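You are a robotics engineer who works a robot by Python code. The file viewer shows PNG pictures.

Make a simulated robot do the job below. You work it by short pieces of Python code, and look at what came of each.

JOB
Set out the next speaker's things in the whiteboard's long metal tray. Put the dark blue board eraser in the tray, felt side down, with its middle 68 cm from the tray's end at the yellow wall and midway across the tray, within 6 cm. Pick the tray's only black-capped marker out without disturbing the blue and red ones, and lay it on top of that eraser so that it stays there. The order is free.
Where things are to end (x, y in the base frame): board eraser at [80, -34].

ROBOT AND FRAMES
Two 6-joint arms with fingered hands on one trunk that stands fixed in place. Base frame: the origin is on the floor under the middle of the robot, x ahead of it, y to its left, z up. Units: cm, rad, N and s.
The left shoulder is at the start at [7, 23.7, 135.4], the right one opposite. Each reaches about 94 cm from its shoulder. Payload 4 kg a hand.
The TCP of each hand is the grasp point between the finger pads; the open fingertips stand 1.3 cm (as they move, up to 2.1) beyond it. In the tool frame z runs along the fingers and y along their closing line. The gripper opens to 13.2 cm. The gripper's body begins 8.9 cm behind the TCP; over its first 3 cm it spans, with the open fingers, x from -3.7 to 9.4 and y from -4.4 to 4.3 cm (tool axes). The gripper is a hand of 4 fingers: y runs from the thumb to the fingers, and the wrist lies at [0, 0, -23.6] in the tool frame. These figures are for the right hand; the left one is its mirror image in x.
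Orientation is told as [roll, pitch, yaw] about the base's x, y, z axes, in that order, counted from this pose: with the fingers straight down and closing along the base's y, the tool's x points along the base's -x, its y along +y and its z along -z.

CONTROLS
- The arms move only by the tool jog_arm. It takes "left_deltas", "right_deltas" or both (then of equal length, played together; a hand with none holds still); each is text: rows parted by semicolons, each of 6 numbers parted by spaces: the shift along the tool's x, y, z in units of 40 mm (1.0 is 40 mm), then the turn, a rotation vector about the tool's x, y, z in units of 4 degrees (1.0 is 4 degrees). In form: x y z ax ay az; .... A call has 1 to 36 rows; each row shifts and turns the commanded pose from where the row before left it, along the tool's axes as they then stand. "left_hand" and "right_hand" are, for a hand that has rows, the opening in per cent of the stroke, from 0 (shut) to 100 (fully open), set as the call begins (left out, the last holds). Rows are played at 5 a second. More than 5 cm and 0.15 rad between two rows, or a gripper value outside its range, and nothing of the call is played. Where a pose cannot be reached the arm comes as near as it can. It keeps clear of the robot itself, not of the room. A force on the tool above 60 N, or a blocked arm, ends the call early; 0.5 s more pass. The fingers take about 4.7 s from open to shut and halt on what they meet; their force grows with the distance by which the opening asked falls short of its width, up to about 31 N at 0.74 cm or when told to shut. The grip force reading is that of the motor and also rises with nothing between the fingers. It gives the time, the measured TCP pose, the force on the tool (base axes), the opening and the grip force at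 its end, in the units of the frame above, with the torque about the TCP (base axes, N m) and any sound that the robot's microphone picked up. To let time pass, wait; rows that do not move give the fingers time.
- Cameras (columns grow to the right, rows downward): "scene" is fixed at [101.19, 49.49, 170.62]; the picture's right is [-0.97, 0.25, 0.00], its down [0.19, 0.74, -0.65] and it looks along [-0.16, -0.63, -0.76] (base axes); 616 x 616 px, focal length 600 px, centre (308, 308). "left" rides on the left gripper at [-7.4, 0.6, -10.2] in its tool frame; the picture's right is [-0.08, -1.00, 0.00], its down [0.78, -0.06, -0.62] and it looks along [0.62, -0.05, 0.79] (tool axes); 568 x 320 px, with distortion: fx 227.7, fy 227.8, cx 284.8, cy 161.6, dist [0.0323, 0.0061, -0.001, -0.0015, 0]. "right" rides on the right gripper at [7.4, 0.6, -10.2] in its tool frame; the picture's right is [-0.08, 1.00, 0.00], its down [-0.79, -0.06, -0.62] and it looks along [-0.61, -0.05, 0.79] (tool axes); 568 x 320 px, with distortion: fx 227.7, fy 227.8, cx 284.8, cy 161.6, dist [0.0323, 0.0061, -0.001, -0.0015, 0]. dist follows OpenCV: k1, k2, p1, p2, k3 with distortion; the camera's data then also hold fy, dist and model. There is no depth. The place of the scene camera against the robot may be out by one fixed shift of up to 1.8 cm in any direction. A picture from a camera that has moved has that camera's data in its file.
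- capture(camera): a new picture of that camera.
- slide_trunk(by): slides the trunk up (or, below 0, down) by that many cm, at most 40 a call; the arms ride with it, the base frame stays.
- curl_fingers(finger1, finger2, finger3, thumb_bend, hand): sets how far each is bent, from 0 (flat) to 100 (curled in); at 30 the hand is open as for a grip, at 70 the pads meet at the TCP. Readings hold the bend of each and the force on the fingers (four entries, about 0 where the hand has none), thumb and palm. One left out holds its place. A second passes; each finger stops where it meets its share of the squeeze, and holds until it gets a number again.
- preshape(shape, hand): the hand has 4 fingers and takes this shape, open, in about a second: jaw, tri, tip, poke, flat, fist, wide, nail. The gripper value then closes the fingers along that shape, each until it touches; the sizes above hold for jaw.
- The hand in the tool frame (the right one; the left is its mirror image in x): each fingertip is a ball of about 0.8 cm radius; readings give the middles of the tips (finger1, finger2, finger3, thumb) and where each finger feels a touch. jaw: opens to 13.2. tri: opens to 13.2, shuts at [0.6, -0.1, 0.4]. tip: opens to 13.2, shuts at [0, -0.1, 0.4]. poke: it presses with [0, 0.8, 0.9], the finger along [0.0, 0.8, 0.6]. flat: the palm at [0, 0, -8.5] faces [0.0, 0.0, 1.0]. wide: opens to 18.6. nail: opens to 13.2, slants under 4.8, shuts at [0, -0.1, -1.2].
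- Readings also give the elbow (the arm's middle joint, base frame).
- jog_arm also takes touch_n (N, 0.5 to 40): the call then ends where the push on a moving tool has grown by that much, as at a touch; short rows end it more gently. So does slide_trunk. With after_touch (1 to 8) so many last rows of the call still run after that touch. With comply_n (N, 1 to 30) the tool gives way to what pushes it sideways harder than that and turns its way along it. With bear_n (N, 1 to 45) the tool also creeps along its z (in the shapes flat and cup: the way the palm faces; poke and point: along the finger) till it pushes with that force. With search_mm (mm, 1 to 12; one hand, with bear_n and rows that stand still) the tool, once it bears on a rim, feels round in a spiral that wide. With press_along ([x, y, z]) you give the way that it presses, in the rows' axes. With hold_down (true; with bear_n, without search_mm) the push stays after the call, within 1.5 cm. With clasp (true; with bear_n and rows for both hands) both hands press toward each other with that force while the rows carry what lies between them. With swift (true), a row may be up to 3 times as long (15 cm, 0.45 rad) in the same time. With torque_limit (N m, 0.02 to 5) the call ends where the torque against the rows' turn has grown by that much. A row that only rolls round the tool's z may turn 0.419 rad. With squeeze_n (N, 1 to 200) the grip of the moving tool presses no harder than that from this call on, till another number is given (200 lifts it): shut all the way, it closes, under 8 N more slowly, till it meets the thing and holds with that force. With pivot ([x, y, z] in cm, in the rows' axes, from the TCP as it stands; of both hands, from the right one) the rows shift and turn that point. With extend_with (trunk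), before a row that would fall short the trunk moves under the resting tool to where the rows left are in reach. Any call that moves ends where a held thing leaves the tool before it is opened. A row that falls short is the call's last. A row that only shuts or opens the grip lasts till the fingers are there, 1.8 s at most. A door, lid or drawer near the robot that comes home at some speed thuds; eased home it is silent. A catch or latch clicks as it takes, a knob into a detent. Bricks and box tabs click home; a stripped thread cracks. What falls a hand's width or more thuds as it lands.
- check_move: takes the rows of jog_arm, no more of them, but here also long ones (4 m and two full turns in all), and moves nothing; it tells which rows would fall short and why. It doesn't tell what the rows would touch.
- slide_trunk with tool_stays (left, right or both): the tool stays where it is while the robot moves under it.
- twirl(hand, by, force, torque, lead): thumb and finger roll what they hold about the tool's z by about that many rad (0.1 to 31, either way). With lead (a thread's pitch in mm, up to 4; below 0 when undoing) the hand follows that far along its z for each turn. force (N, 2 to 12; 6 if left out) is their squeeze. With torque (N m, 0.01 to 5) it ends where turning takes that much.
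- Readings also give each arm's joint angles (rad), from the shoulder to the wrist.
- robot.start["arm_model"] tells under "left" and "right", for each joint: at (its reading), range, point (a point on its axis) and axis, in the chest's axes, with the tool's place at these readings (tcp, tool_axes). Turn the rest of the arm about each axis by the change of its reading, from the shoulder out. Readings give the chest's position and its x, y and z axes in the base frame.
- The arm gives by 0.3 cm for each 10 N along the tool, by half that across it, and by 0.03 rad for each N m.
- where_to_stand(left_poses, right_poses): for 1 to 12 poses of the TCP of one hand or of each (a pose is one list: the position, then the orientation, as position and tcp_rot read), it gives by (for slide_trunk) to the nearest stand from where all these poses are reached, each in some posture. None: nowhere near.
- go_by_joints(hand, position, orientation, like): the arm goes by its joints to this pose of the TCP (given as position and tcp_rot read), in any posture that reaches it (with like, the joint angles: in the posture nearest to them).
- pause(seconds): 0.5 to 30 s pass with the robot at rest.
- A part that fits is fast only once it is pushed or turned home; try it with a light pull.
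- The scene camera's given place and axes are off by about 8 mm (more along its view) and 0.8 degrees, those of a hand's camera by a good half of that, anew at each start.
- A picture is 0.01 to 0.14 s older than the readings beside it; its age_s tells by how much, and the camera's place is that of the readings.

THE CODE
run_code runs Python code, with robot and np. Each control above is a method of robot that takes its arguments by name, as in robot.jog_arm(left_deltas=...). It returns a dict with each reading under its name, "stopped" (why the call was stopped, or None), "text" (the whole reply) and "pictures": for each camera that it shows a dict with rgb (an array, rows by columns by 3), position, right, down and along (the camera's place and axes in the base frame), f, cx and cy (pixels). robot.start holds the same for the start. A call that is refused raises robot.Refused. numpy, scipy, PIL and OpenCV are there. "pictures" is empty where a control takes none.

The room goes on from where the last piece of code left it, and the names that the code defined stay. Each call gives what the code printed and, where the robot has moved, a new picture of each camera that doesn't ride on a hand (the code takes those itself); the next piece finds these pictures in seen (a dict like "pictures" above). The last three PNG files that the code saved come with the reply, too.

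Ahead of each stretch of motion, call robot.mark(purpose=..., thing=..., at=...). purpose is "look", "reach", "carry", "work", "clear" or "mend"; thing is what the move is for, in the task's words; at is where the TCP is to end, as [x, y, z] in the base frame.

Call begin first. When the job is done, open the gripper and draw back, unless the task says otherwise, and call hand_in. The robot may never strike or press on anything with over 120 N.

Request:
begin()

```text
The code runs in /workdir/runs/start0.
time_s: 0.0
left_position: [69.93, 23.78, 98.51]
left_tcp_rot: [0.0, 0.0, -0.001]
left_wrist_force: [0.2, 0.6, -0.4]
left_moment: [0.01, -0.02, -0.02]
left_opening: 13.18
left_grip_force: 0.0
left_shape: jaw
left_bend: [30.0, 30.0, 30.0, 30.0]
left_finger forces: [0.1, 0.0, 0.0, 0.1, 0.0, 0.0]
left_fingertips: [[-2.33, 7.44, 0.54], [-0.09, 7.4, 0.48], [2.32, 7.4, 0.48], [0.03, -7.65, 0.39]]
left_joint angles: [0.871, 0.0, 0.0, 1.012, 0.0, -1.883, 1.571]
left_elbow: [36.71, 23.5, 114.59]
right_position: [36.86, -39.04, 98.56]
right_tcp_rot: [0.001, 0.0, 0.001]
right_wrist_force: [0.0, 0.6, -0.9]
right_moment: [-0.03, 0.02, 0.02]
right_opening: 13.18
right_grip_force: 0.0
right_shape: jaw
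right_bend: [30.0, 30.0, 30.0, 30.0]
right_finger forces: [0.0, 0.1, 0.0, 0.0, 0.1, 0.0]
right_fingertips: [[2.31, 7.4, 0.49], [0.02, 7.4, 0.54], [-2.28, 7.4, 0.57], [0.04, -7.47, 0.42]]
right_joint angles: [-0.185, 1.121, 0.0, 2.243, -2.04, 1.693, 2.171]
right_elbow: [7.33, -55.78, 119.58]
trunk travel left (down, up): [-83.6, 10.4]
chest position: [0.04, -0.09, 135.37]
chest axes: [[1.0, 0.0002, -0.0003], [-0.0002, 1.0, 0.0001], [0.0003, -0.0001, 1.0]]
at 0 s; pictures: scene
```

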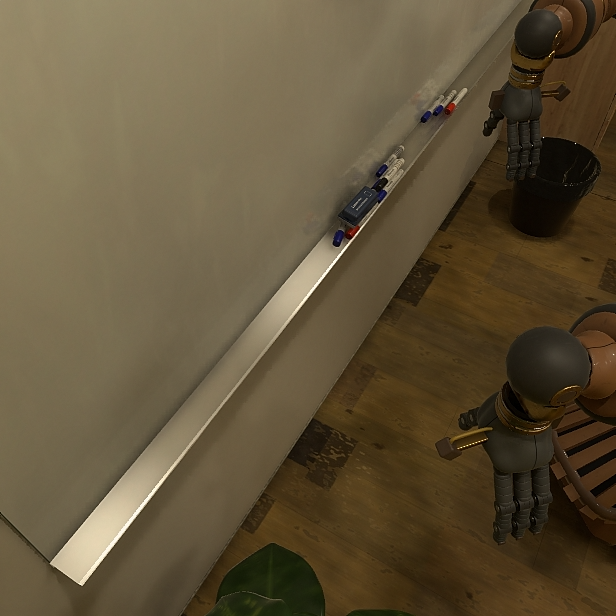

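```python
from PIL import Image
import cv2
print({k:v for k,v in robot.start.items() if k not in('pictures','text')})
P={}
for c in ['scene','left','right']:
    r=robot.capture(camera=c)
    p=r['pictures'][c]; P[c]=p
    print(c,{k:v for k,v in p.items() if k!='rgb'})
im=Image.fromarray(P['scene']['rgb'])
im.crop((300,70,500,270)).resize((1200,1200),Image.BICUBIC).save('a.png')
Image.fromarray(P['left']['rgb']).resize((1136,640),Image.BICUBIC).save('l.png')
Image.fromarray(P['right']['rgb']).resize((1136,640),Image.BICUBIC).save('r.png')
```

```text
{'stopped': None, 'time_s': 0.0, 'left_position': [69.93, 23.78, 98.51], 'left_tcp_rot': [0.0, 0.0, -0.001], 'left_wrist_force': [0.2, 0.6, -0.4], 'left_moment': [0.01, -0.02, -0.02], 'left_opening': 13.18, 'left_grip_force': 0.0, 'left_shape': 'jaw', 'left_bend': [30.0, 30.0, 30.0, 30.0], 'left_finger forces': [0.1, 0.0, 0.0, 0.1, 0.0, 0.0], 'left_fingertips': [[-2.33, 7.44, 0.54], [-0.09, 7.4, 0.48], [2.32, 7.4, 0.48], [0.03, -7.65, 0.39]], 'left_joint angles': [0.871, 0.0, 0.0, 1.012, 0.0, -1.883, 1.571], 'left_elbow': [36.71, 23.5, 114.59], 'right_position': [36.86, -39.04, 98.56], 'right_tcp_rot': [0.001, 0.0, 0.001], 'right_wrist_force': [0.0, 0.6, -0.9], 'right_moment': [-0.03, 0.02, 0.02], 'right_opening': 13.18, 'right_grip_force': 0.0, 'right_shape': 'jaw', 'right_bend': [30.0, 30.0, 30.0, 30.0], 'right_finger forces': [0.0, 0.1, 0.0, 0.0, 0.1, 0.0], 'right_fingertips': [[2.31, 7.4, 0.49], [0.02, 7.4, 0.54], [-2.28, 7.4, 0.57], [0.04, -7.47, 0.42]], 'right_joint angles': [-0.185, 1.121, 0.0, 2.243, -2.04, 1.693, 2.171], 'right_elbow': [7.33, -55.78, 119.58], 'trunk travel left (down, up)': [-83.6, 10.4], 'chest position': [0.04, -0.09, 135.37], 'chest axes': [[1.0, 0.0002, -0.0003], [-0.0002, 1.0, 0.0001], [0.0003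, -0.0001, 1.0]], 'arm_model': {'left': {'at': [0.87109, 0.0, 0.0, 1.01194, 0.0, -1.88304, 1.5708], 'range': [[-1.15192, 2.96706], [-0.40143, 2.56563], [0.0, 0.0], [0.03491, 2.51327], [-2.86234, 2.86234], [-2.00713, 2.00713], [-3.00197, 3.00197]], 'point': [[6.96, 16.39, 0.03], [6.96, 23.68, 0.03], [15.18, 23.68, -6.9], [36.39, 23.68, -20.65], [47.76, 23.68, -20.27], [69.86, 23.68, -13.13], [69.86, 23.68, -18.63]], 'axis': [[0.0, -1.0, 0.0001], [0.6438, 0.0, 0.7652], [0.0, 0.0, 0.0], [0.0, -1.0, 0.0], [-0.9516, 0.0, -0.3075], [0.0, -1.0, 0.0], [-0.0002, 0.0, 1.0]], 'slides': [False, False, False, False, False, False, False], 'tcp': [69.87, 23.68, -36.76], 'tool_axes': [[-1.0, 0.0, -0.0002], [0.0, 1.0, 0.0], [0.0002, 0.0, -1.0]]}, 'right': {'at': [-0.18518, 1.12068, 0.0, 2.2424, -2.04064, 1.69297, 2.17049], 'range': [[-1.15192, 2.96706], [-0.40143, 2.56563], [0.0, 0.0], [0.03491, 2.51327], [-2.86234, 2.86234], [-2.00713, 2.00713], [-3.00197, 3.00197]], 'point': [[6.96, -16.37, 0.03], [6.96, -23.66, 0.03], [6.1, -33.35, -4.57], [7.16, -55.93, -15.87], [17.84, -52.01, -15.94], [36.87, -39.0, -13.1], [36.87, -39.0, -18.6]], 'axis': [[0.0, -1.0, 0.0001], [-0.983, 0.0, 0.1839], [0.0, 0.0, 0.0], [0.1655, -0.435, 0.8851], [0.8192, 0.5603, 0.1222], [-0.5645, 0.8254, -0.0002], [0.0003, 0.0, -1.0]], 'slides': [False, False, False, False, False, False, False], 'tcp': [36.87, -39.0, -36.74], 'tool_axes': [[-1.0, -0.0001, -0.0003], [-0.0001, 1.0, 0.0], [0.0003, 0.0, -1.0]]}}}
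scene {'position': array([101.19,  49.49, 170.62]), 'right': array([-0.9681,  0.2507,  0.    ]), 'down': array([ 0.1908,  0.7368, -0.6487]), 'along': array([-0.1626, -0.628 , -0.7611]), 'f': 600.5, 'cx': 308.0, 'cy': 308.0, 'age_s': 0.075}
left {'position': array([ 77.39,  24.2 , 108.73]), 'right': array([ 7.610e-02, -9.971e-01, -6.000e-04]), 'down': array([-0.7839, -0.0602,  0.618 ]), 'along': array([-0.6162, -0.0466, -0.7862]), 'f': 227.7, 'cx': 284.8, 'cy': 161.6, 'fy': 227.8, 'dist': array([ 0.0323,  0.0061, -0.001 , -0.0015,  0.    ]), 'model': 'radial', 'age_s': 0.026}
right {'position': array([ 29.61, -38.46, 108.97]), 'right': array([ 7.780e-02,  9.969e-01, -3.000e-04]), 'down': array([ 0.7846, -0.061 ,  0.617 ]), 'along': array([ 0.6151, -0.0482, -0.787 ]), 'f': 227.7, 'cx': 284.8, 'cy': 161.6, 'fy': 227.8, 'dist': array([ 0.0323,  0.0061, -0.001 , -0.0015,  0.    ]), 'model': 'radial', 'age_s': 0.023}
at 0 s; pictures: a.png, l.png, r.png
```

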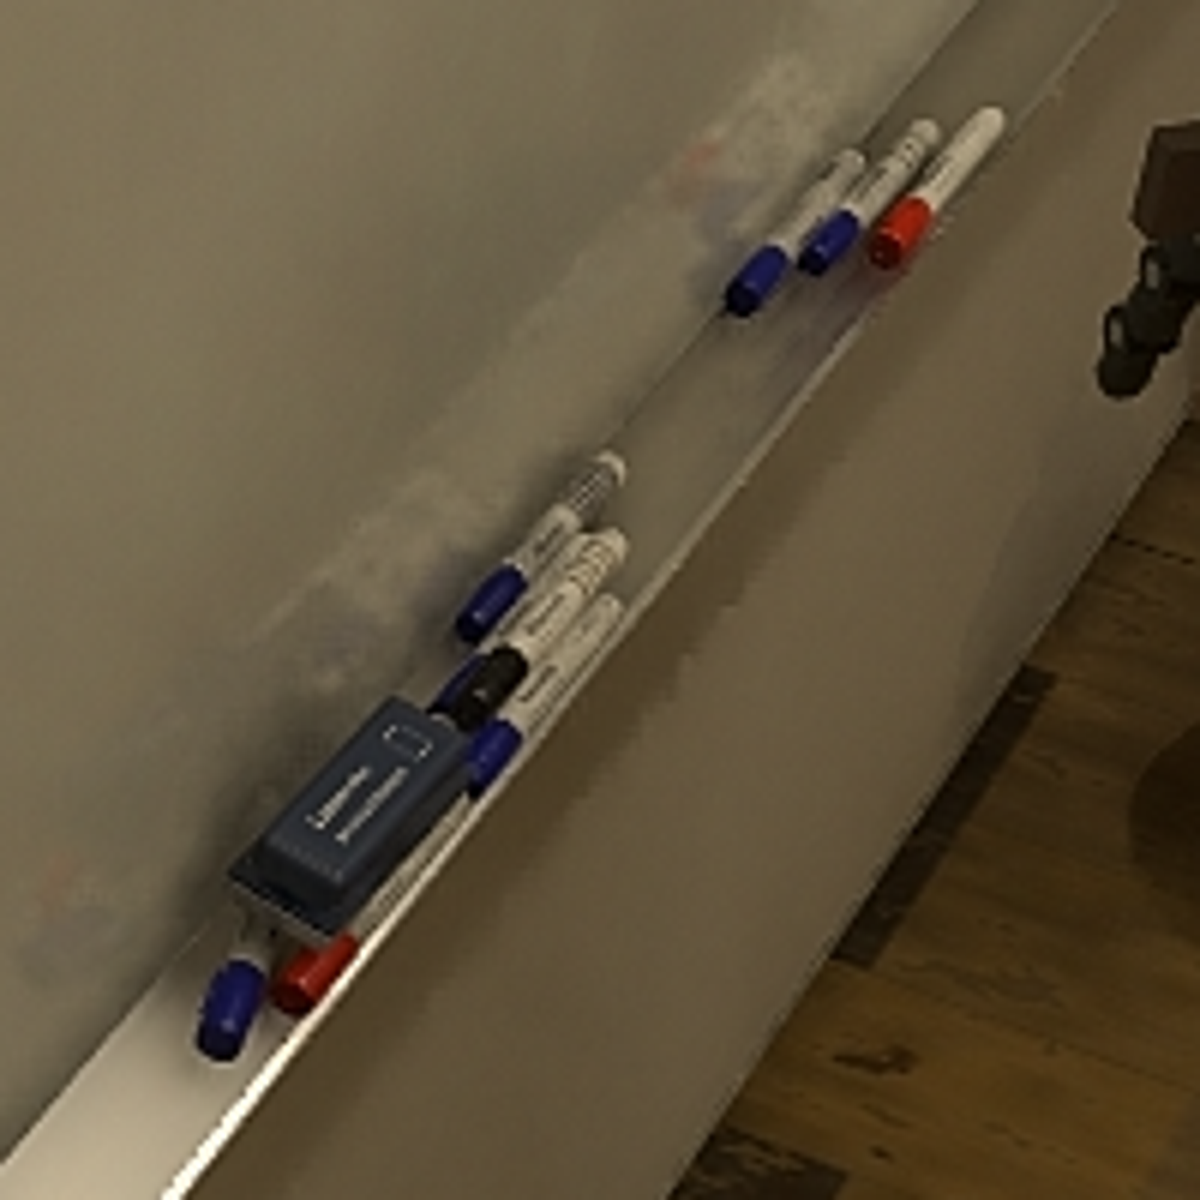

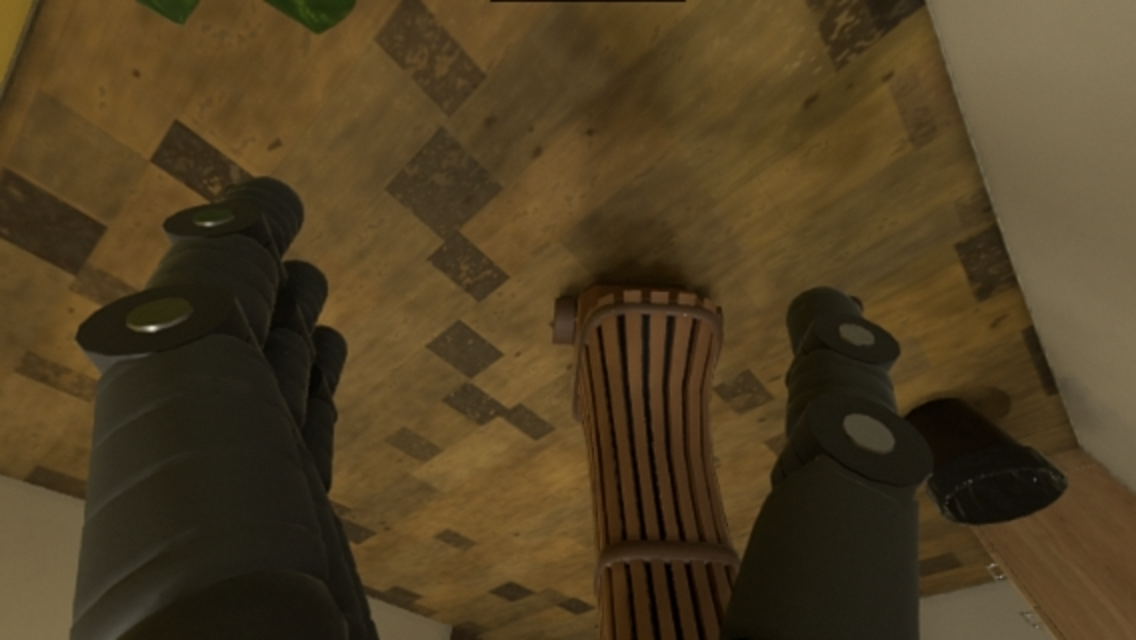

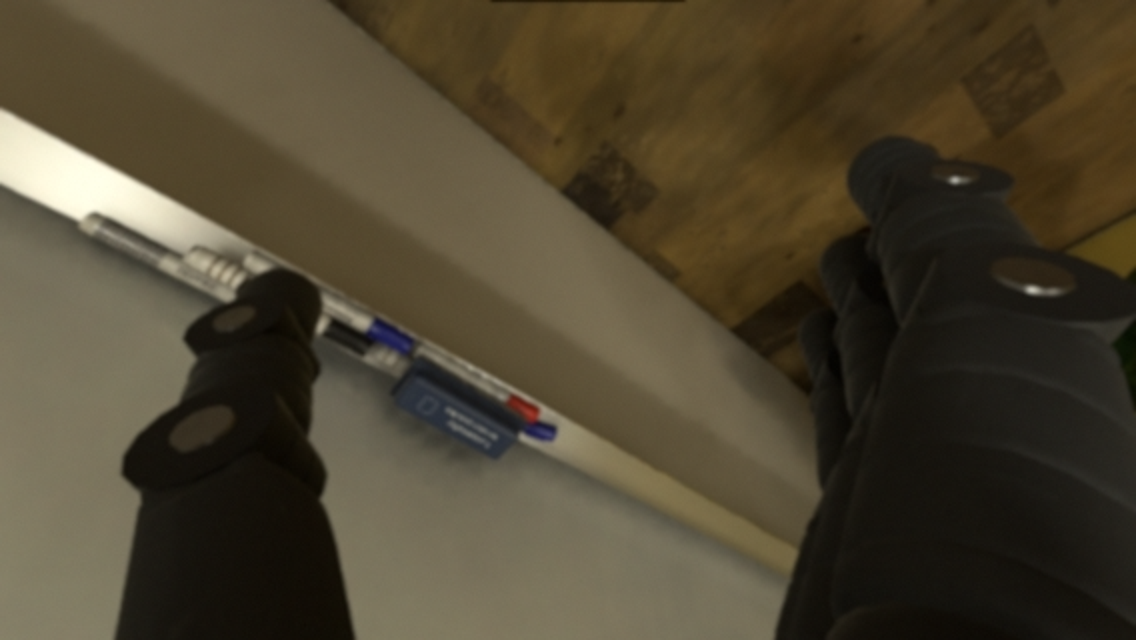

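```python
def ray(p,u,v):
    if 'dist' in p:
        K=np.array([[p['f'],0,p['cx']],[0,p['fy'],p['cy']],[0,0,1]])
        x,y=cv2.undistortPoints(np.array([[[u,v]]],float),K,np.array(p['dist'],float))[0,0]
    else:
        x=(u-p['cx'])/p['f']; y=(v-p['cy'])/p['f']
    d=np.array(p['along'])+x*np.array(p['right'])+y*np.array(p['down'])
    return np.array(p['position'],float), d/np.linalg.norm(d)
def proj(p,X):
    d=np.array(X,float)-p['position']
    c=np.array([d@p['right'],d@p['down'],d@p['along']])
    if 'dist' in p:
        K=np.array([[p['f'],0,p['cx']],[0,p['fy'],p['cy']],[0,0,1]])
        return cv2.projectPoints(c[None],np.zeros(3),np.zeros(3),K,np.array(p['dist'],float))[0][0,0]
    return np.array([p['cx']+p['f']*c[0]/c[2],p['cy']+p['f']*c[1]/c[2]])
def tri(*obs):
    A=np.zeros((3,3));b=np.zeros(3);R=[]
    for p,u,v in obs:
        o,d=ray(p,u,v);M=np.eye(3)-np.outer(d,d);A+=M;b+=M@o;R.append((o,M))
    X=np.linalg.solve(A,b)
    return X,[round(float(np.linalg.norm(M@(X-o))),2) for o,M in R]
def onz(p,u,v,z):
    o,d=ray(p,u,v);return o+d*(z-o[2])/d[2]
from PIL import ImageDraw
def zoom(p,box,s,name,grid=10,pts=(),gain=1.0):
    a=np.clip(p['rgb'].astype(float)*gain,0,255).astype(np.uint8)
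    im=Image.fromarray(a).crop(box).resize(((box[2]-box[0])*s,(box[3]-box[1])*s),Image.BICUBIC)
    d=ImageDraw.Draw(im)
    if grid:
      for u in range((box[0]//grid+1)*grid,box[2],grid):
        x=(u-box[0]+.5)*s; d.line([x,0,x,8],fill='yellow'); d.text((x+2,8),str(u),fill='yellow')
        for v in range((box[1]//grid+1)*grid,box[3],grid):
            y=(v-box[1]+.5)*s; d.ellipse([x-1,y-1,x+1,y+1],fill='yellow')
      for v in range((box[1]//grid+1)*grid,box[3],grid):
        y=(v-box[1]+.5)*s; d.text((2,y-5),str(v),fill='yellow')
    for X in pts:
        u,v=proj(p,X); x=(u-box[0]+.5)*s;y=(v-box[1]+.5)*s
        d.ellipse([x-3,y-3,x+3,y+3],outline='lime')
    im.save(name)
def avg(c,n=6):
    ps=[robot.capture(camera=c)['pictures'][c] for i in range(n)]
    p=dict(ps[-1]); p['rgb']=np.mean([q['rgb'].astype(float) for q in ps],0).round().astype(np.uint8); return p
S0=avg('scene');R0=avg('right')
zoom(S0,(320,135,420,255),10,'a.png',gain=1.4)
zoom(R0,(140,130,300,250),8,'r.png',gain=1.4)
zoom(R0,(0,40,170,190),7,'r2.png',gain=1.2)
```

```text
at 0 s; pictures: a.png, r.png, r2.png
```

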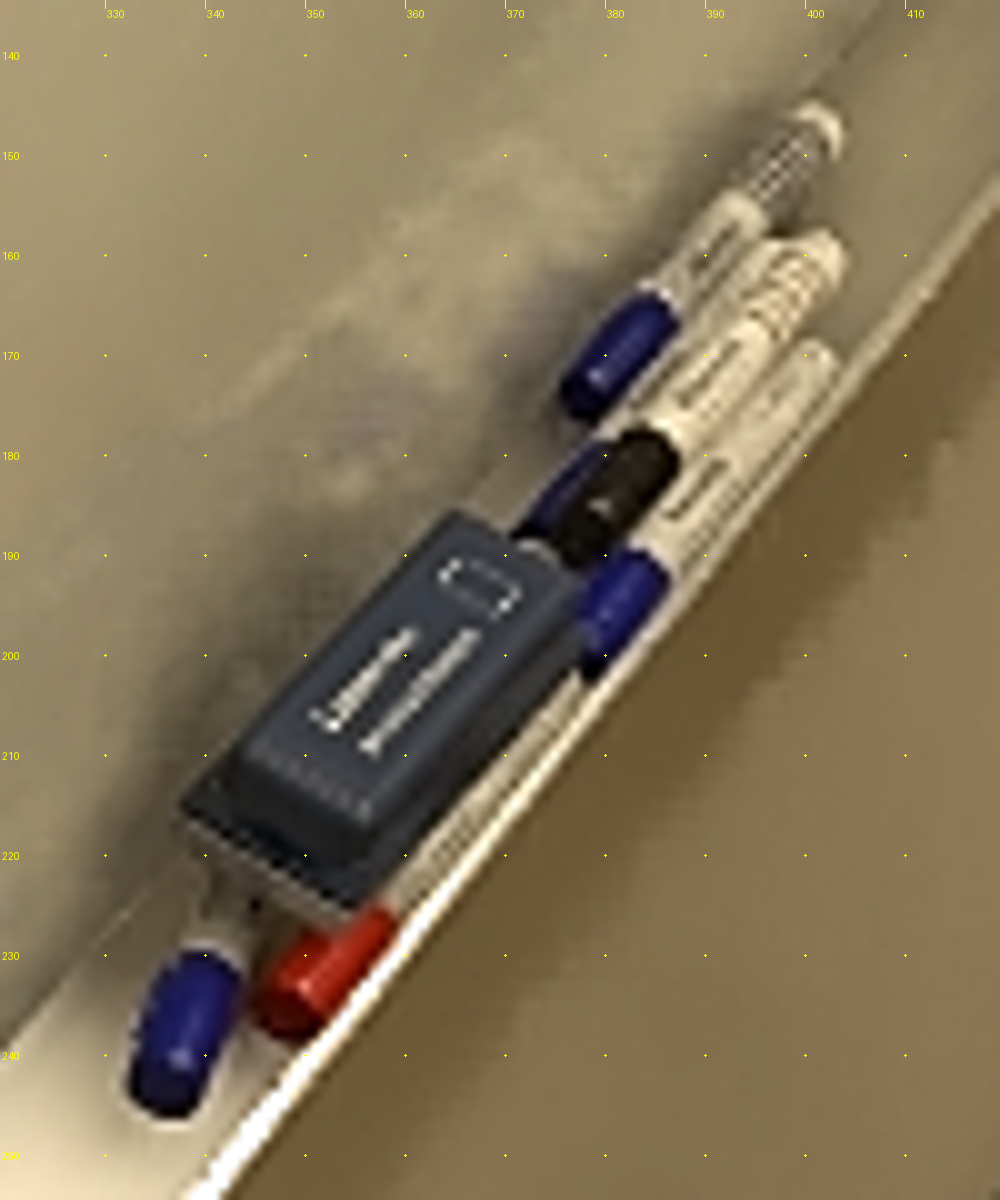

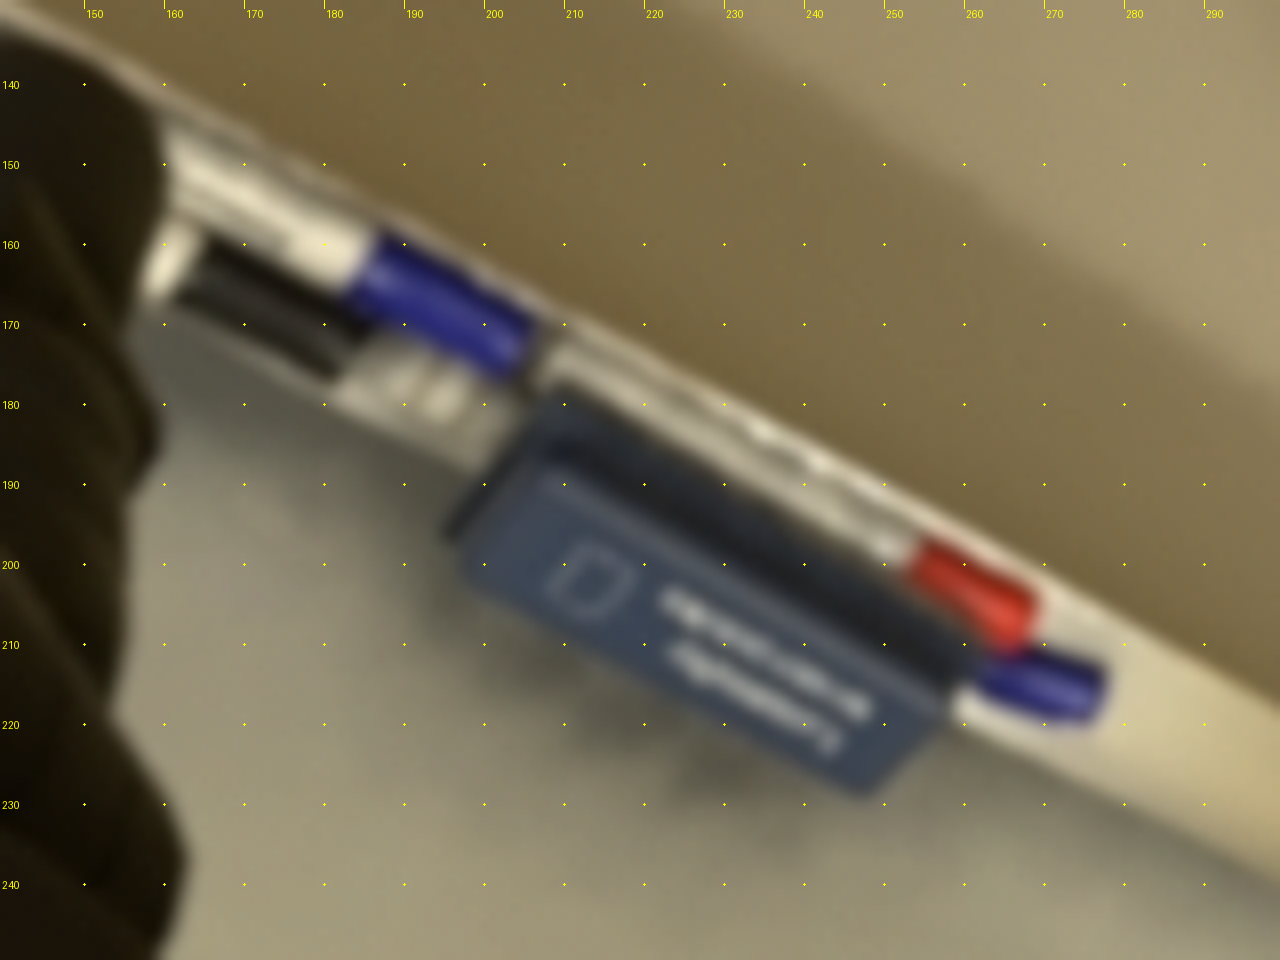

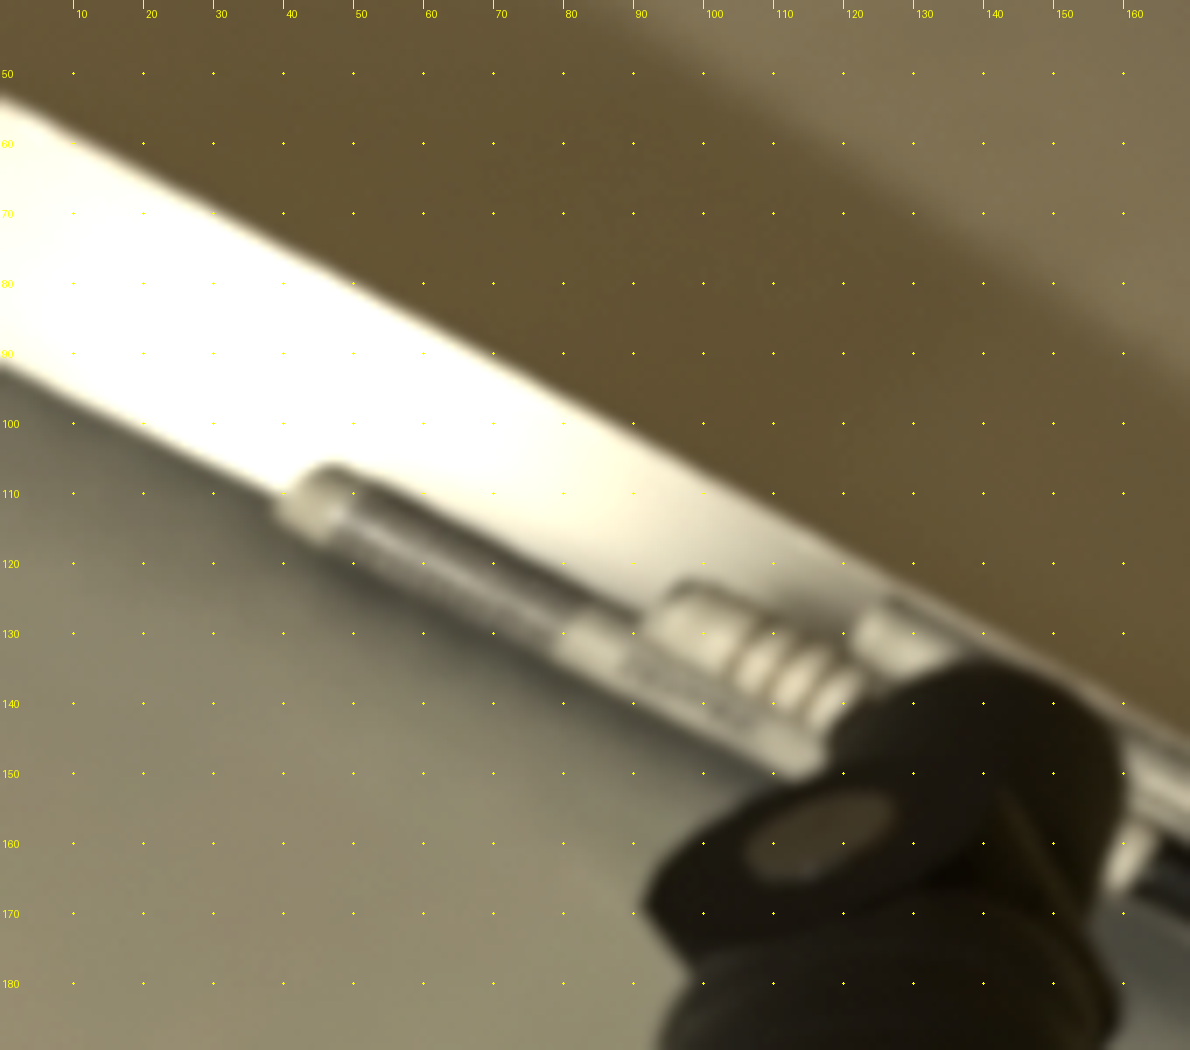

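```python
np.set_printoptions(precision=2,suppress=True)
M={'logo':((367.3,193.2),(213.3,202)),
'top_near_wall(left end)':((343.3,209.5),(247.5,229.5)),
'top_left_front':((356,217),(258.5,218)),
'top_right_wall':((365,185.3),(196.5,201)),
'top_right_front':((377.5,192.5),(207,187.5)),
'redcap':((352,231.5),(261,204)),
'bluecapL':((338,237.5),(270,215)),
'blackcap':((380.5,184),(173.5,168)),
'bluecap front':((381,195.5),(195,168)),
'black tail':((401.5,160),(96,127.5)),
'greytail':((401,147.5),(44,111)),
'fronttail':((401,171),(124,129)),
}
for k,(a,b) in M.items(): print(k,*tri((S0,*a),(R0,*b)))
zoom(S0,(30,500,150,610),9,'a.png',gain=1.0)
zoom(S0,(400,0,560,140),7,'b.png',gain=1.4)
```

```text
logo [ 59.89 -54.11  81.29] [0.5, 0.5]
top_near_wall(left end) [ 67.28 -49.06  82.15] [0.46, 0.46]
top_left_front [ 64.95 -46.65  81.41] [0.52, 0.52]
top_right_wall [ 59.48 -57.09  81.21] [0.52, 0.52]
top_right_front [ 57.08 -54.71  80.43] [0.54, 0.54]
redcap [ 65.64 -46.61  77.28] [0.52, 0.52]
bluecapL [ 69.32 -45.23  77.39] [0.63, 0.63]
blackcap [ 54.14 -60.47  78.01] [0.52, 0.52]
bluecap front [ 55.05 -57.17  77.24] [0.51, 0.51]
black tail [ 45.52 -69.16  77.59] [0.37, 0.37]
greytail [ 42.96 -76.13  76.28] [0.34, 0.34]
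fronttail [ 46.63 -66.05  76.56] [0.42, 0.42]
at 0 s; pictures: a.png, b.png
```

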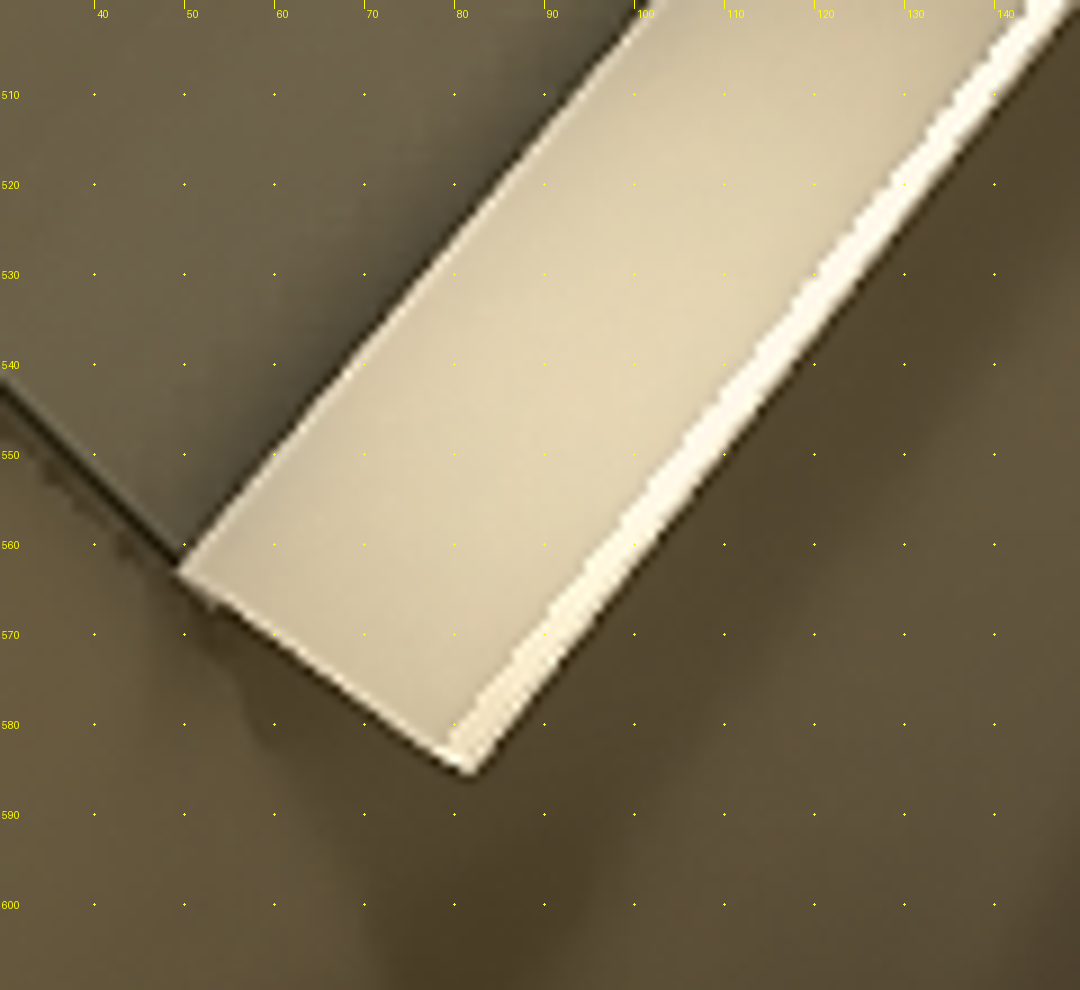

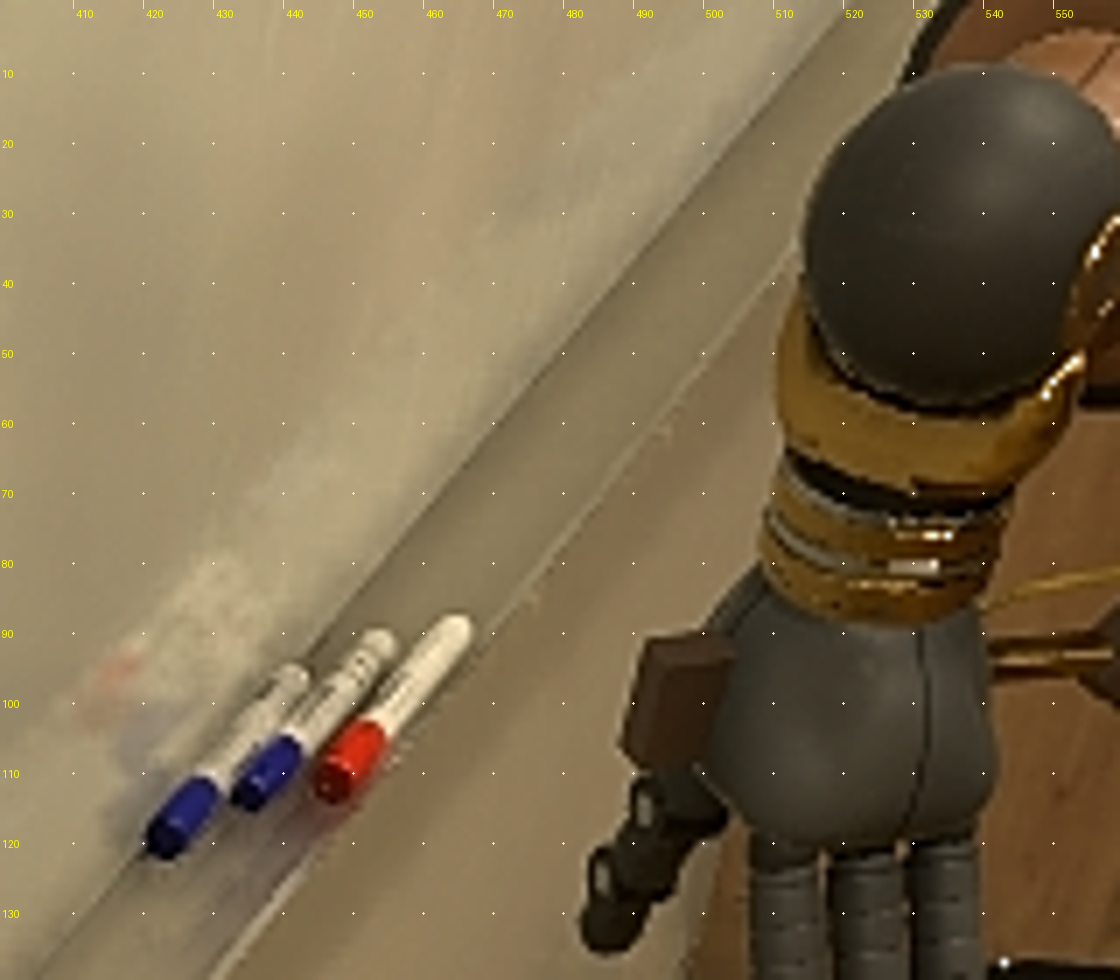

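```python
from scipy.spatial.transform import Rotation as Ro
R0m=np.diag([-1.,1,-1])
def rot(rpy): return Ro.from_euler('xyz',rpy).as_matrix()@R0m
def rpy(R): return Ro.from_matrix(R@R0m.T).as_euler('xyz')
for z in (75,76,77):
    print(z)
    a=onz(S0,49.5,563,z);b=onz(S0,520,0,z);print(' back',a,b,np.degrees(np.arctan2(*(a-b)[[1,0]])))
    a=onz(S0,82,585.5,z);b=onz(S0,512,35,z);print(' front',a,b,np.degrees(np.arctan2(*(a-b)[[1,0]])))
    a=onz(R0,299,239.5,z);b=onz(R0,0,91.5,z);print(' Rback',a,b,np.degrees(np.arctan2(*(a-b)[[1,0]])))
    a=onz(R0,299,217.5,z);b=onz(R0,0,53,z);print(' Rfront',a,b,np.degrees(np.arctan2(*(a-b)[[1,0]])))
st=robot.start
pts=[]
for h in('left','right'):
    R=rot(st[h+'_tcp_rot'])
    pts+=[np.array(st[h+'_position'])+R@np.array(t) for t in st[h+'_fingertips']]
zoom(S0,(440,390,600,560),6,'a.png',gain=1.8,pts=pts)
zoom(S0,(470,90,580,200),9,'b.png',gain=1.8,pts=pts)
zoom(R0,(0,0,568,320),2,'r.png',gain=1.8,pts=pts[4:],grid=50)
```

```text
75
 back [132.11  10.47  75.  ] [ -33.24 -155.29   75.  ] 45.07038405877867
 front [127.32  15.07  75.  ] [ -17.41 -130.56   75.  ] 45.176842613383734
 Rback [ 81.9  -38.86  75.  ] [ 40.11 -80.75  75.  ] 45.06463122564173
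 Rfront [ 73.01 -38.51  75.  ] [ 35.24 -76.4   75.  ] 45.086896580135445
76
 back [131.78  10.87  76.  ] [ -31.83 -153.15   76.  ] 45.070384058778664
 front [127.05  15.43  76.  ] [ -16.17 -128.67   76.  ] 45.17684261338374
 Rback [ 80.36 -38.85  76.  ] [ 39.8 -79.5  76. ] 45.064631225641726
 Rfront [ 71.73 -38.51  76.  ] [ 35.07 -75.28  76.  ] 45.08689658013544
77
 back [131.46  11.28  77.  ] [ -30.43 -151.     77.  ] 45.07038405877866
 front [126.77  15.79  77.  ] [ -14.93 -126.79   77.  ] 45.176842613383734
 Rback [ 78.82 -38.84  77.  ] [ 39.49 -78.26  77.  ] 45.064631225641726
 Rfront [ 70.45 -38.51  77.  ] [ 34.91 -74.16  77.  ] 45.08689658013543
at 0 s; pictures: a.png, b.png, r.png
```

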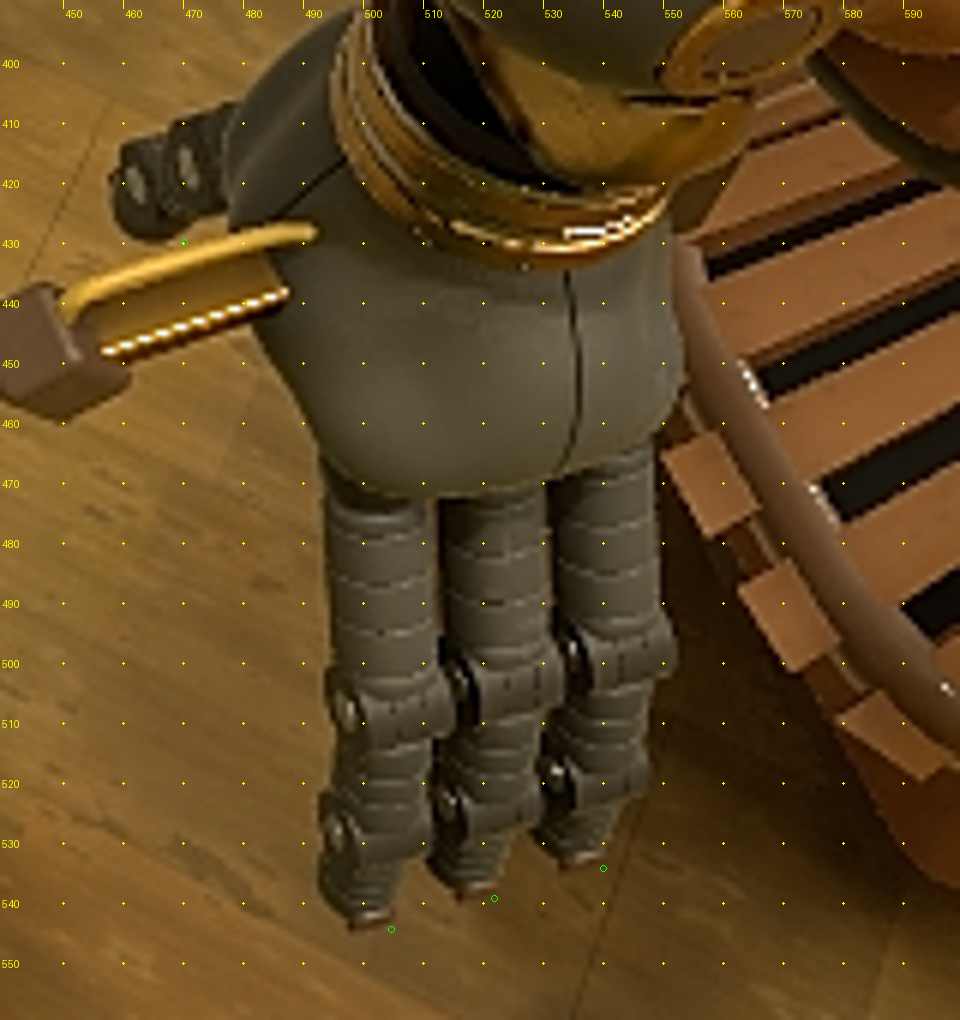

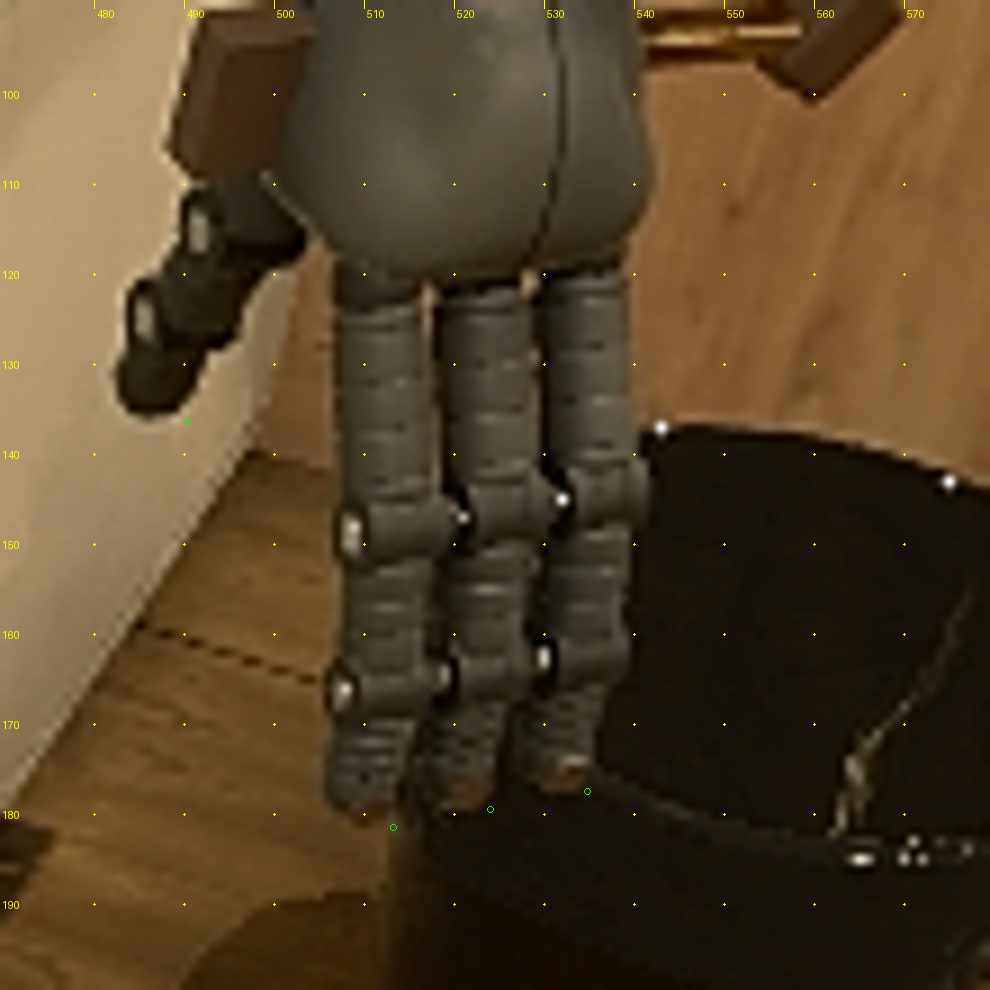

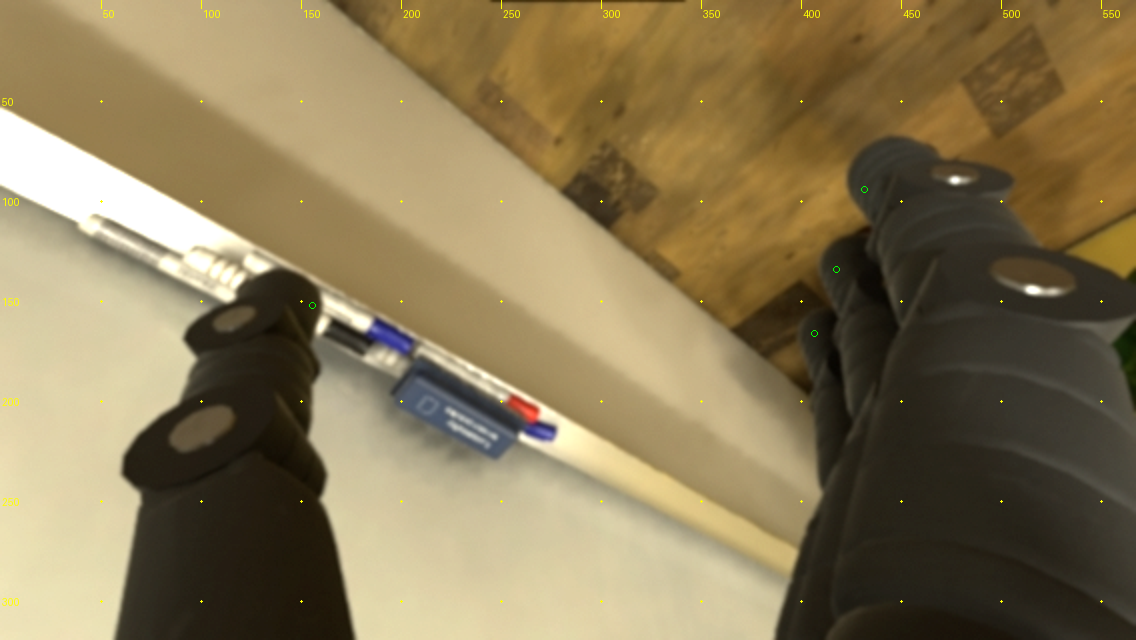

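```python
c45=np.sqrt(.5)
Sv=np.array([c45,c45,0]);Nv=np.array([c45,-c45,0]);Zv=np.array([0,0,1.])
def W(s,n,z): return s*Sv+n*Nv+z*Zv
def T(X): return np.array([X@Sv,X@Nv,X[2]])
def Rlen(tilt):
    t=np.radians(tilt); z=np.sin(t)*Nv-np.cos(t)*Zv; y=Sv; return np.c_[np.cross(y,z),y,z]
S1=dict(S0);S1['cx']=308-3.5;S1['cy']=308-3.5
for k,(a,b) in M.items():
    X,e=tri((S1,*a),(R0,*b));print(k,T(X),e)
print('leaf',tri((S1,273,543),(P['left'],159,16)),tri((S1,273,543),(P['left'],91,12)))
for tilt in(10,15,20,25):
    R=Rlen(tilt)
    poses=[list(W(*q))+list(rpy(R)) for q in[(7,80,80),(7,77,90),(32.5,80,78),(32.5,79,86),(-9.5,81,78)]]
    print(tilt,rpy(R),robot.where_to_stand(right_poses=poses)['text'])
```

```text
logo [ 4.14 79.92 81.21] [0.04, 0.04]
top_near_wall(left end) [12.88 81.63 82.02] [0.07, 0.07]
top_left_front [12.95 78.32 81.26] [0.01, 0.01]
top_right_wall [ 1.77 81.7  81.15] [0.02, 0.02]
top_right_front [ 1.75 78.36 80.35] [0.01, 0.01]
redcap [13.48 78.78 77.12] [0.03, 0.03]
bluecapL [17.05 80.42 77.23] [0.09, 0.09]
blackcap [-4.33 80.28 77.99] [0.05, 0.05]
bluecap front [-1.39 78.65 77.17] [0.06, 0.06]
black tail [-16.34  80.15  77.75] [0.2, 0.2]
greytail [-22.87  83.11  76.59] [0.23, 0.23]
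fronttail [-13.45  78.83  76.65] [0.17, 0.17]
leaf (array([ 88.11,  25.99, 107.2 ]), [10.95, 10.95]) (array([ 88.08,  26.13, 106.98]), [10.94, 10.94])
10 [ 0.   -0.17 -0.79] by: None
15 [ 0.   -0.26 -0.79] by: None
20 [ 0.   -0.35 -0.79] by: None
25 [-0.   -0.44 -0.79] by: None
at 0 s; pictures: scene
```

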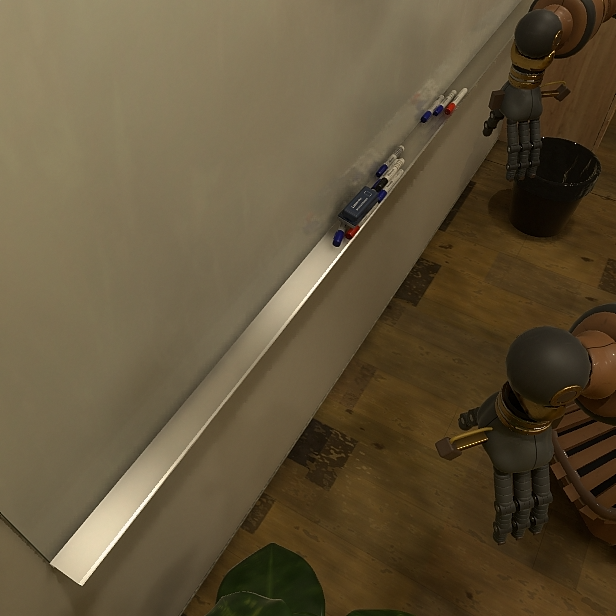

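```python
from scipy.optimize import least_squares
AM=robot.start['arm_model']
def fk(q,h='right',cz=135.37):
    m=AM[h];R=np.eye(3);t=np.zeros(3);pts=[]
    for i in range(7):
        p=np.array(m['point'][i]);a=np.array(m['axis'][i]);pts.append(R@p+t)
        if np.linalg.norm(a)<.5: continue
        Ri=Ro.from_rotvec(a/np.linalg.norm(a)*(q[i]-m['at'][i])).as_matrix()
        t=t+R@(p-Ri@p);R=R@Ri
    off=np.array([0,0,cz])
    return R@np.array(m['tcp'])+t+off,R@np.array(m['tool_axes']).T,np.array(pts)+off
def ik(X,R,q0,h='right',cz=135.37):
    idx=[0,1,3,4,5,6];rg=np.array(AM[h]['range'])[idx]
    def f(v):
        q=np.zeros(7);q[idx]=v;p,Rr,_=fk(q,h,cz)
        return np.r_[p-X,30*Ro.from_matrix(Rr@R.T).as_rotvec()]
    s=least_squares(f,np.clip(np.array(q0)[idx],rg[:,0]+1e-4,rg[:,1]-1e-4),bounds=(rg[:,0],rg[:,1]))
    q=np.zeros(7);q[idx]=s.x;return q,np.linalg.norm(s.fun)
q0=st['right_joint angles']
for cz in(135.4,125,115,105):
  for tilt in(15,25,35):
    R=Rlen(tilt);q=q0
    for p_ in[(7,77,90),(7,80,80),(32.5,80,78),(-9.5,81,78)]:
        q,e=ik(W(*p_),R,q0,cz=cz);print(cz,tilt,p_,q,round(e,2),T(fk(q,cz=cz)[2][3]))
for tilt in(15,25,35):
    R=Rlen(tilt)
    print(tilt,[robot.where_to_stand(right_poses=[list(W(*q))+list(rpy(R))])['text'] for q in[(7,80,80),(7,77,90),(32.5,80,78),(32.5,79,86),(-9.5,81,78)]])
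```

```text
135.4 15 (7, 77, 90) [ 0.38  0.51  0.    1.41 -2.83  1.61  2.25] 0.0 [-13.86  44.19 107.46]
135.4 15 (7, 80, 80) [ 0.45  0.45  0.    1.02 -2.86  1.29  2.14] 0.77 [-10.69  44.58 107.73]
135.4 15 (32.5, 80, 78) [ 1.03  0.18  0.    0.07 -2.86  0.78  2.01] 9.87 [  6.13  48.64 119.8 ]
135.4 15 (-9.5, 81, 78) [ 0.2   0.71  0.    1.06 -2.56  1.15  2.06] 0.0 [-22.28  44.24 109.46]
135.4 25 (7, 77, 90) [ 0.26  0.54  0.    1.55 -2.86  1.48  2.32] 1.57 [-17.14  42.29 106.45]
135.4 25 (7, 80, 80) [ 0.32  0.47  0.    1.18 -2.86  1.17  2.2 ] 2.87 [-14.22  42.41 106.15]
135.4 25 (32.5, 80, 78) [ 1.01  0.18  0.    0.03 -2.86  0.6   1.96] 10.92 [  6.01  48.38 119.23]
135.4 25 (-9.5, 81, 78) [ 0.07  0.71  0.    1.21 -2.68  1.    2.22] 0.0 [-24.88  41.76 108.61]
135.4 35 (7, 77, 90) [ 0.14  0.6   0.    1.65 -2.86  1.34  2.37] 4.13 [-20.89  41.06 106.53]
135.4 35 (7, 80, 80) [ 0.22  0.51  0.    1.26 -2.86  1.02  2.23] 5.39 [-17.17  40.89 105.51]
135.4 35 (32.5, 80, 78) [ 0.97  0.17  0.    0.03 -2.86  0.41  1.91] 12.36 [  5.64  47.78 117.91]
135.4 35 (-9.5, 81, 78) [-0.03  0.7   0.    1.3  -2.86  0.86  2.39] 0.11 [-26.44  39.5  107.84]
125 15 (7, 77, 90) [ 0.47  0.58  0.    1.56 -2.75  1.85  2.28] 0.0 [-14.08  47.18  99.78]
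125 15 (7, 80, 80) [ 0.46  0.51  0.    1.29 -2.84  1.57  2.2 ] 0.0 [-12.3   45.87  98.43]
125 15 (32.5, 80, 78) [ 0.99  0.21  0.    0.43 -2.86  1.16  2.08] 9.44 [  4.83  48.82 108.33]
125 15 (-9.5, 81, 78) [ 0.13  0.89  0.    1.35 -2.41  1.35  2.2 ] 0.0 [-27.26  45.62 103.1 ]
125 25 (7, 77, 90) [ 0.37  0.58  0.    1.7  -2.86  1.74  2.33] 0.09 [-15.93  45.17  98.12]
125 25 (7, 80, 80) [ 0.33  0.54  0.    1.44 -2.86  1.45  2.27] 1.44 [-15.65  43.86  96.99]
125 25 (32.5, 80, 78) [ 0.84  0.22  0.    0.68 -2.86  1.12  2.08] 11.52 [  2.41  47.11 103.97]
125 25 (-9.5, 81, 78) [-0.02  0.93  0.    1.49 -2.52  1.19  2.36] 0.0 [-30.09  43.87 103.44]
125 35 (7, 77, 90) [ 0.24  0.65  0.    1.82 -2.86  1.59  2.4 ] 2.23 [-20.25  43.89  98.04]
125 35 (7, 80, 80) [ 0.21  0.59  0.    1.55 -2.86  1.31  2.33] 3.82 [-19.33  42.43  96.64]
125 35 (32.5, 80, 78) [ 0.72  0.24  0.    0.84 -2.86  1.02  2.05] 13.7 [  0.08  45.51 100.87]
125 35 (-9.5, 81, 78) [-0.13  0.93  0.    1.59 -2.71  1.05  2.53] 0.0 [-31.89  42.15 103.34]
115 15 (7, 77, 90) [ 0.61  0.64  0.    1.63 -2.68  2.01  2.29] 1.22 [-13.67  50.23  93.26]
115 15 (7, 80, 80) [ 0.55  0.57  0.    1.44 -2.78  1.8   2.22] 0.0 [-12.61  48.37  90.95]
115 15 (32.5, 80, 78) [ 0.94  0.23  0.    0.82 -2.86  1.5   2.17] 9.41 [ 3.45 48.71 96.89]
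115 15 (-9.5, 81, 78) [ 0.13  1.08  0.    1.52 -2.24  1.48  2.31] 0.0 [-30.39  47.76  98.69]
115 25 (7, 77, 90) [ 0.53  0.62  0.    1.77 -2.81  1.96  2.31] 0.0 [-14.2   48.79  91.54]
115 25 (7, 80, 80) [ 0.43  0.58  0.    1.59 -2.86  1.69  2.28] 0.18 [-14.79  46.42  89.11]
115 25 (32.5, 80, 78) [ 0.81  0.26  0.    1.02 -2.86  1.44  2.15] 11.51 [ 1.07 47.39 93.44]
115 25 (-9.5, 81, 78) [-0.06  1.19  0.    1.66 -2.3   1.27  2.5 ] 0.0 [-33.71  46.8  101.53]
115 35 (7, 77, 90) [ 0.41  0.66  0.    1.9  -2.86  1.84  2.36] 0.93 [-17.37  47.3   90.42]
115 35 (7, 80, 80) [ 0.3   0.64  0.    1.71 -2.86  1.55  2.35] 2.17 [-18.94  44.98  88.59]
115 35 (32.5, 80, 78) [ 0.7   0.28  0.    1.17 -2.86  1.34  2.13] 13.68 [-1.39 46.11 90.79]
115 35 (-9.5, 81, 78) [-0.24  1.28  0.    1.77 -2.47  1.1   2.74] 0.0 [-35.66  46.38 104.36]
105 15 (7, 77, 90) [ 0.67  0.8   0.    1.71 -2.45  2.01  2.36] 5.71 [-17.45  52.54  87.47]
105 15 (7, 80, 80) [ 0.7   0.61  0.    1.5  -2.76  2.01  2.2 ] 0.0 [-11.12  51.22  84.54]
105 15 (32.5, 80, 78) [ 1.01  0.25  0.    0.97 -2.86  1.72  2.21] 9.49 [ 3.96 49.87 89.24]
105 15 (-9.5, 81, 78) [ 0.23  1.23  0.    1.59 -2.1   1.62  2.35] 0.0 [-31.61  49.57  93.97]
105 25 (7, 77, 90) [ 0.65  0.74  0.    1.8  -2.65  2.01  2.33] 3.56 [-15.81  51.84  85.88]
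105 25 (7, 80, 80) [ 0.59  0.62  0.    1.65 -2.83  1.91  2.25] 0.0 [-13.11  49.67  82.5 ]
105 25 (32.5, 80, 78) [ 0.89  0.27  0.    1.17 -2.86  1.66  2.19] 11.5 [ 1.72 48.9  85.83]
105 25 (-9.5, 81, 78) [-0.15  1.57  0.    1.74 -1.98  1.19  2.63] 0.3 [-34.97  49.18 104.56]
105 35 (7, 77, 90) [ 0.62  0.66  0.    1.9  -2.86  2.01  2.28] 1.32 [-14.02  50.69  83.91]
105 35 (7, 80, 80) [ 0.46  0.66  0.    1.79 -2.86  1.78  2.32] 1.02 [-16.51  48.18  81.19]
105 35 (32.5, 80, 78) [ 0.78  0.3   0.    1.32 -2.86  1.56  2.16] 13.56 [-0.76 47.9  83.05]
105 35 (-9.5, 81, 78) [-0.21  1.57  0.    1.83 -2.21  1.14  2.82] 1.77 [-34.99  49.15 104.37]
15 ['by: -30.0', 'by: -10.0', 'by: None', 'by: None', 'by: -20.0']
25 ['by: -20.0', 'by: 0.0', 'by: -30.0', 'by: -20.0', 'by: -10.0']
35 ['by: -10.0', 'by: 0.0', 'by: -30.0', 'by: -30.0', 'by: -10.0']
at 0 s; pictures: scene
```

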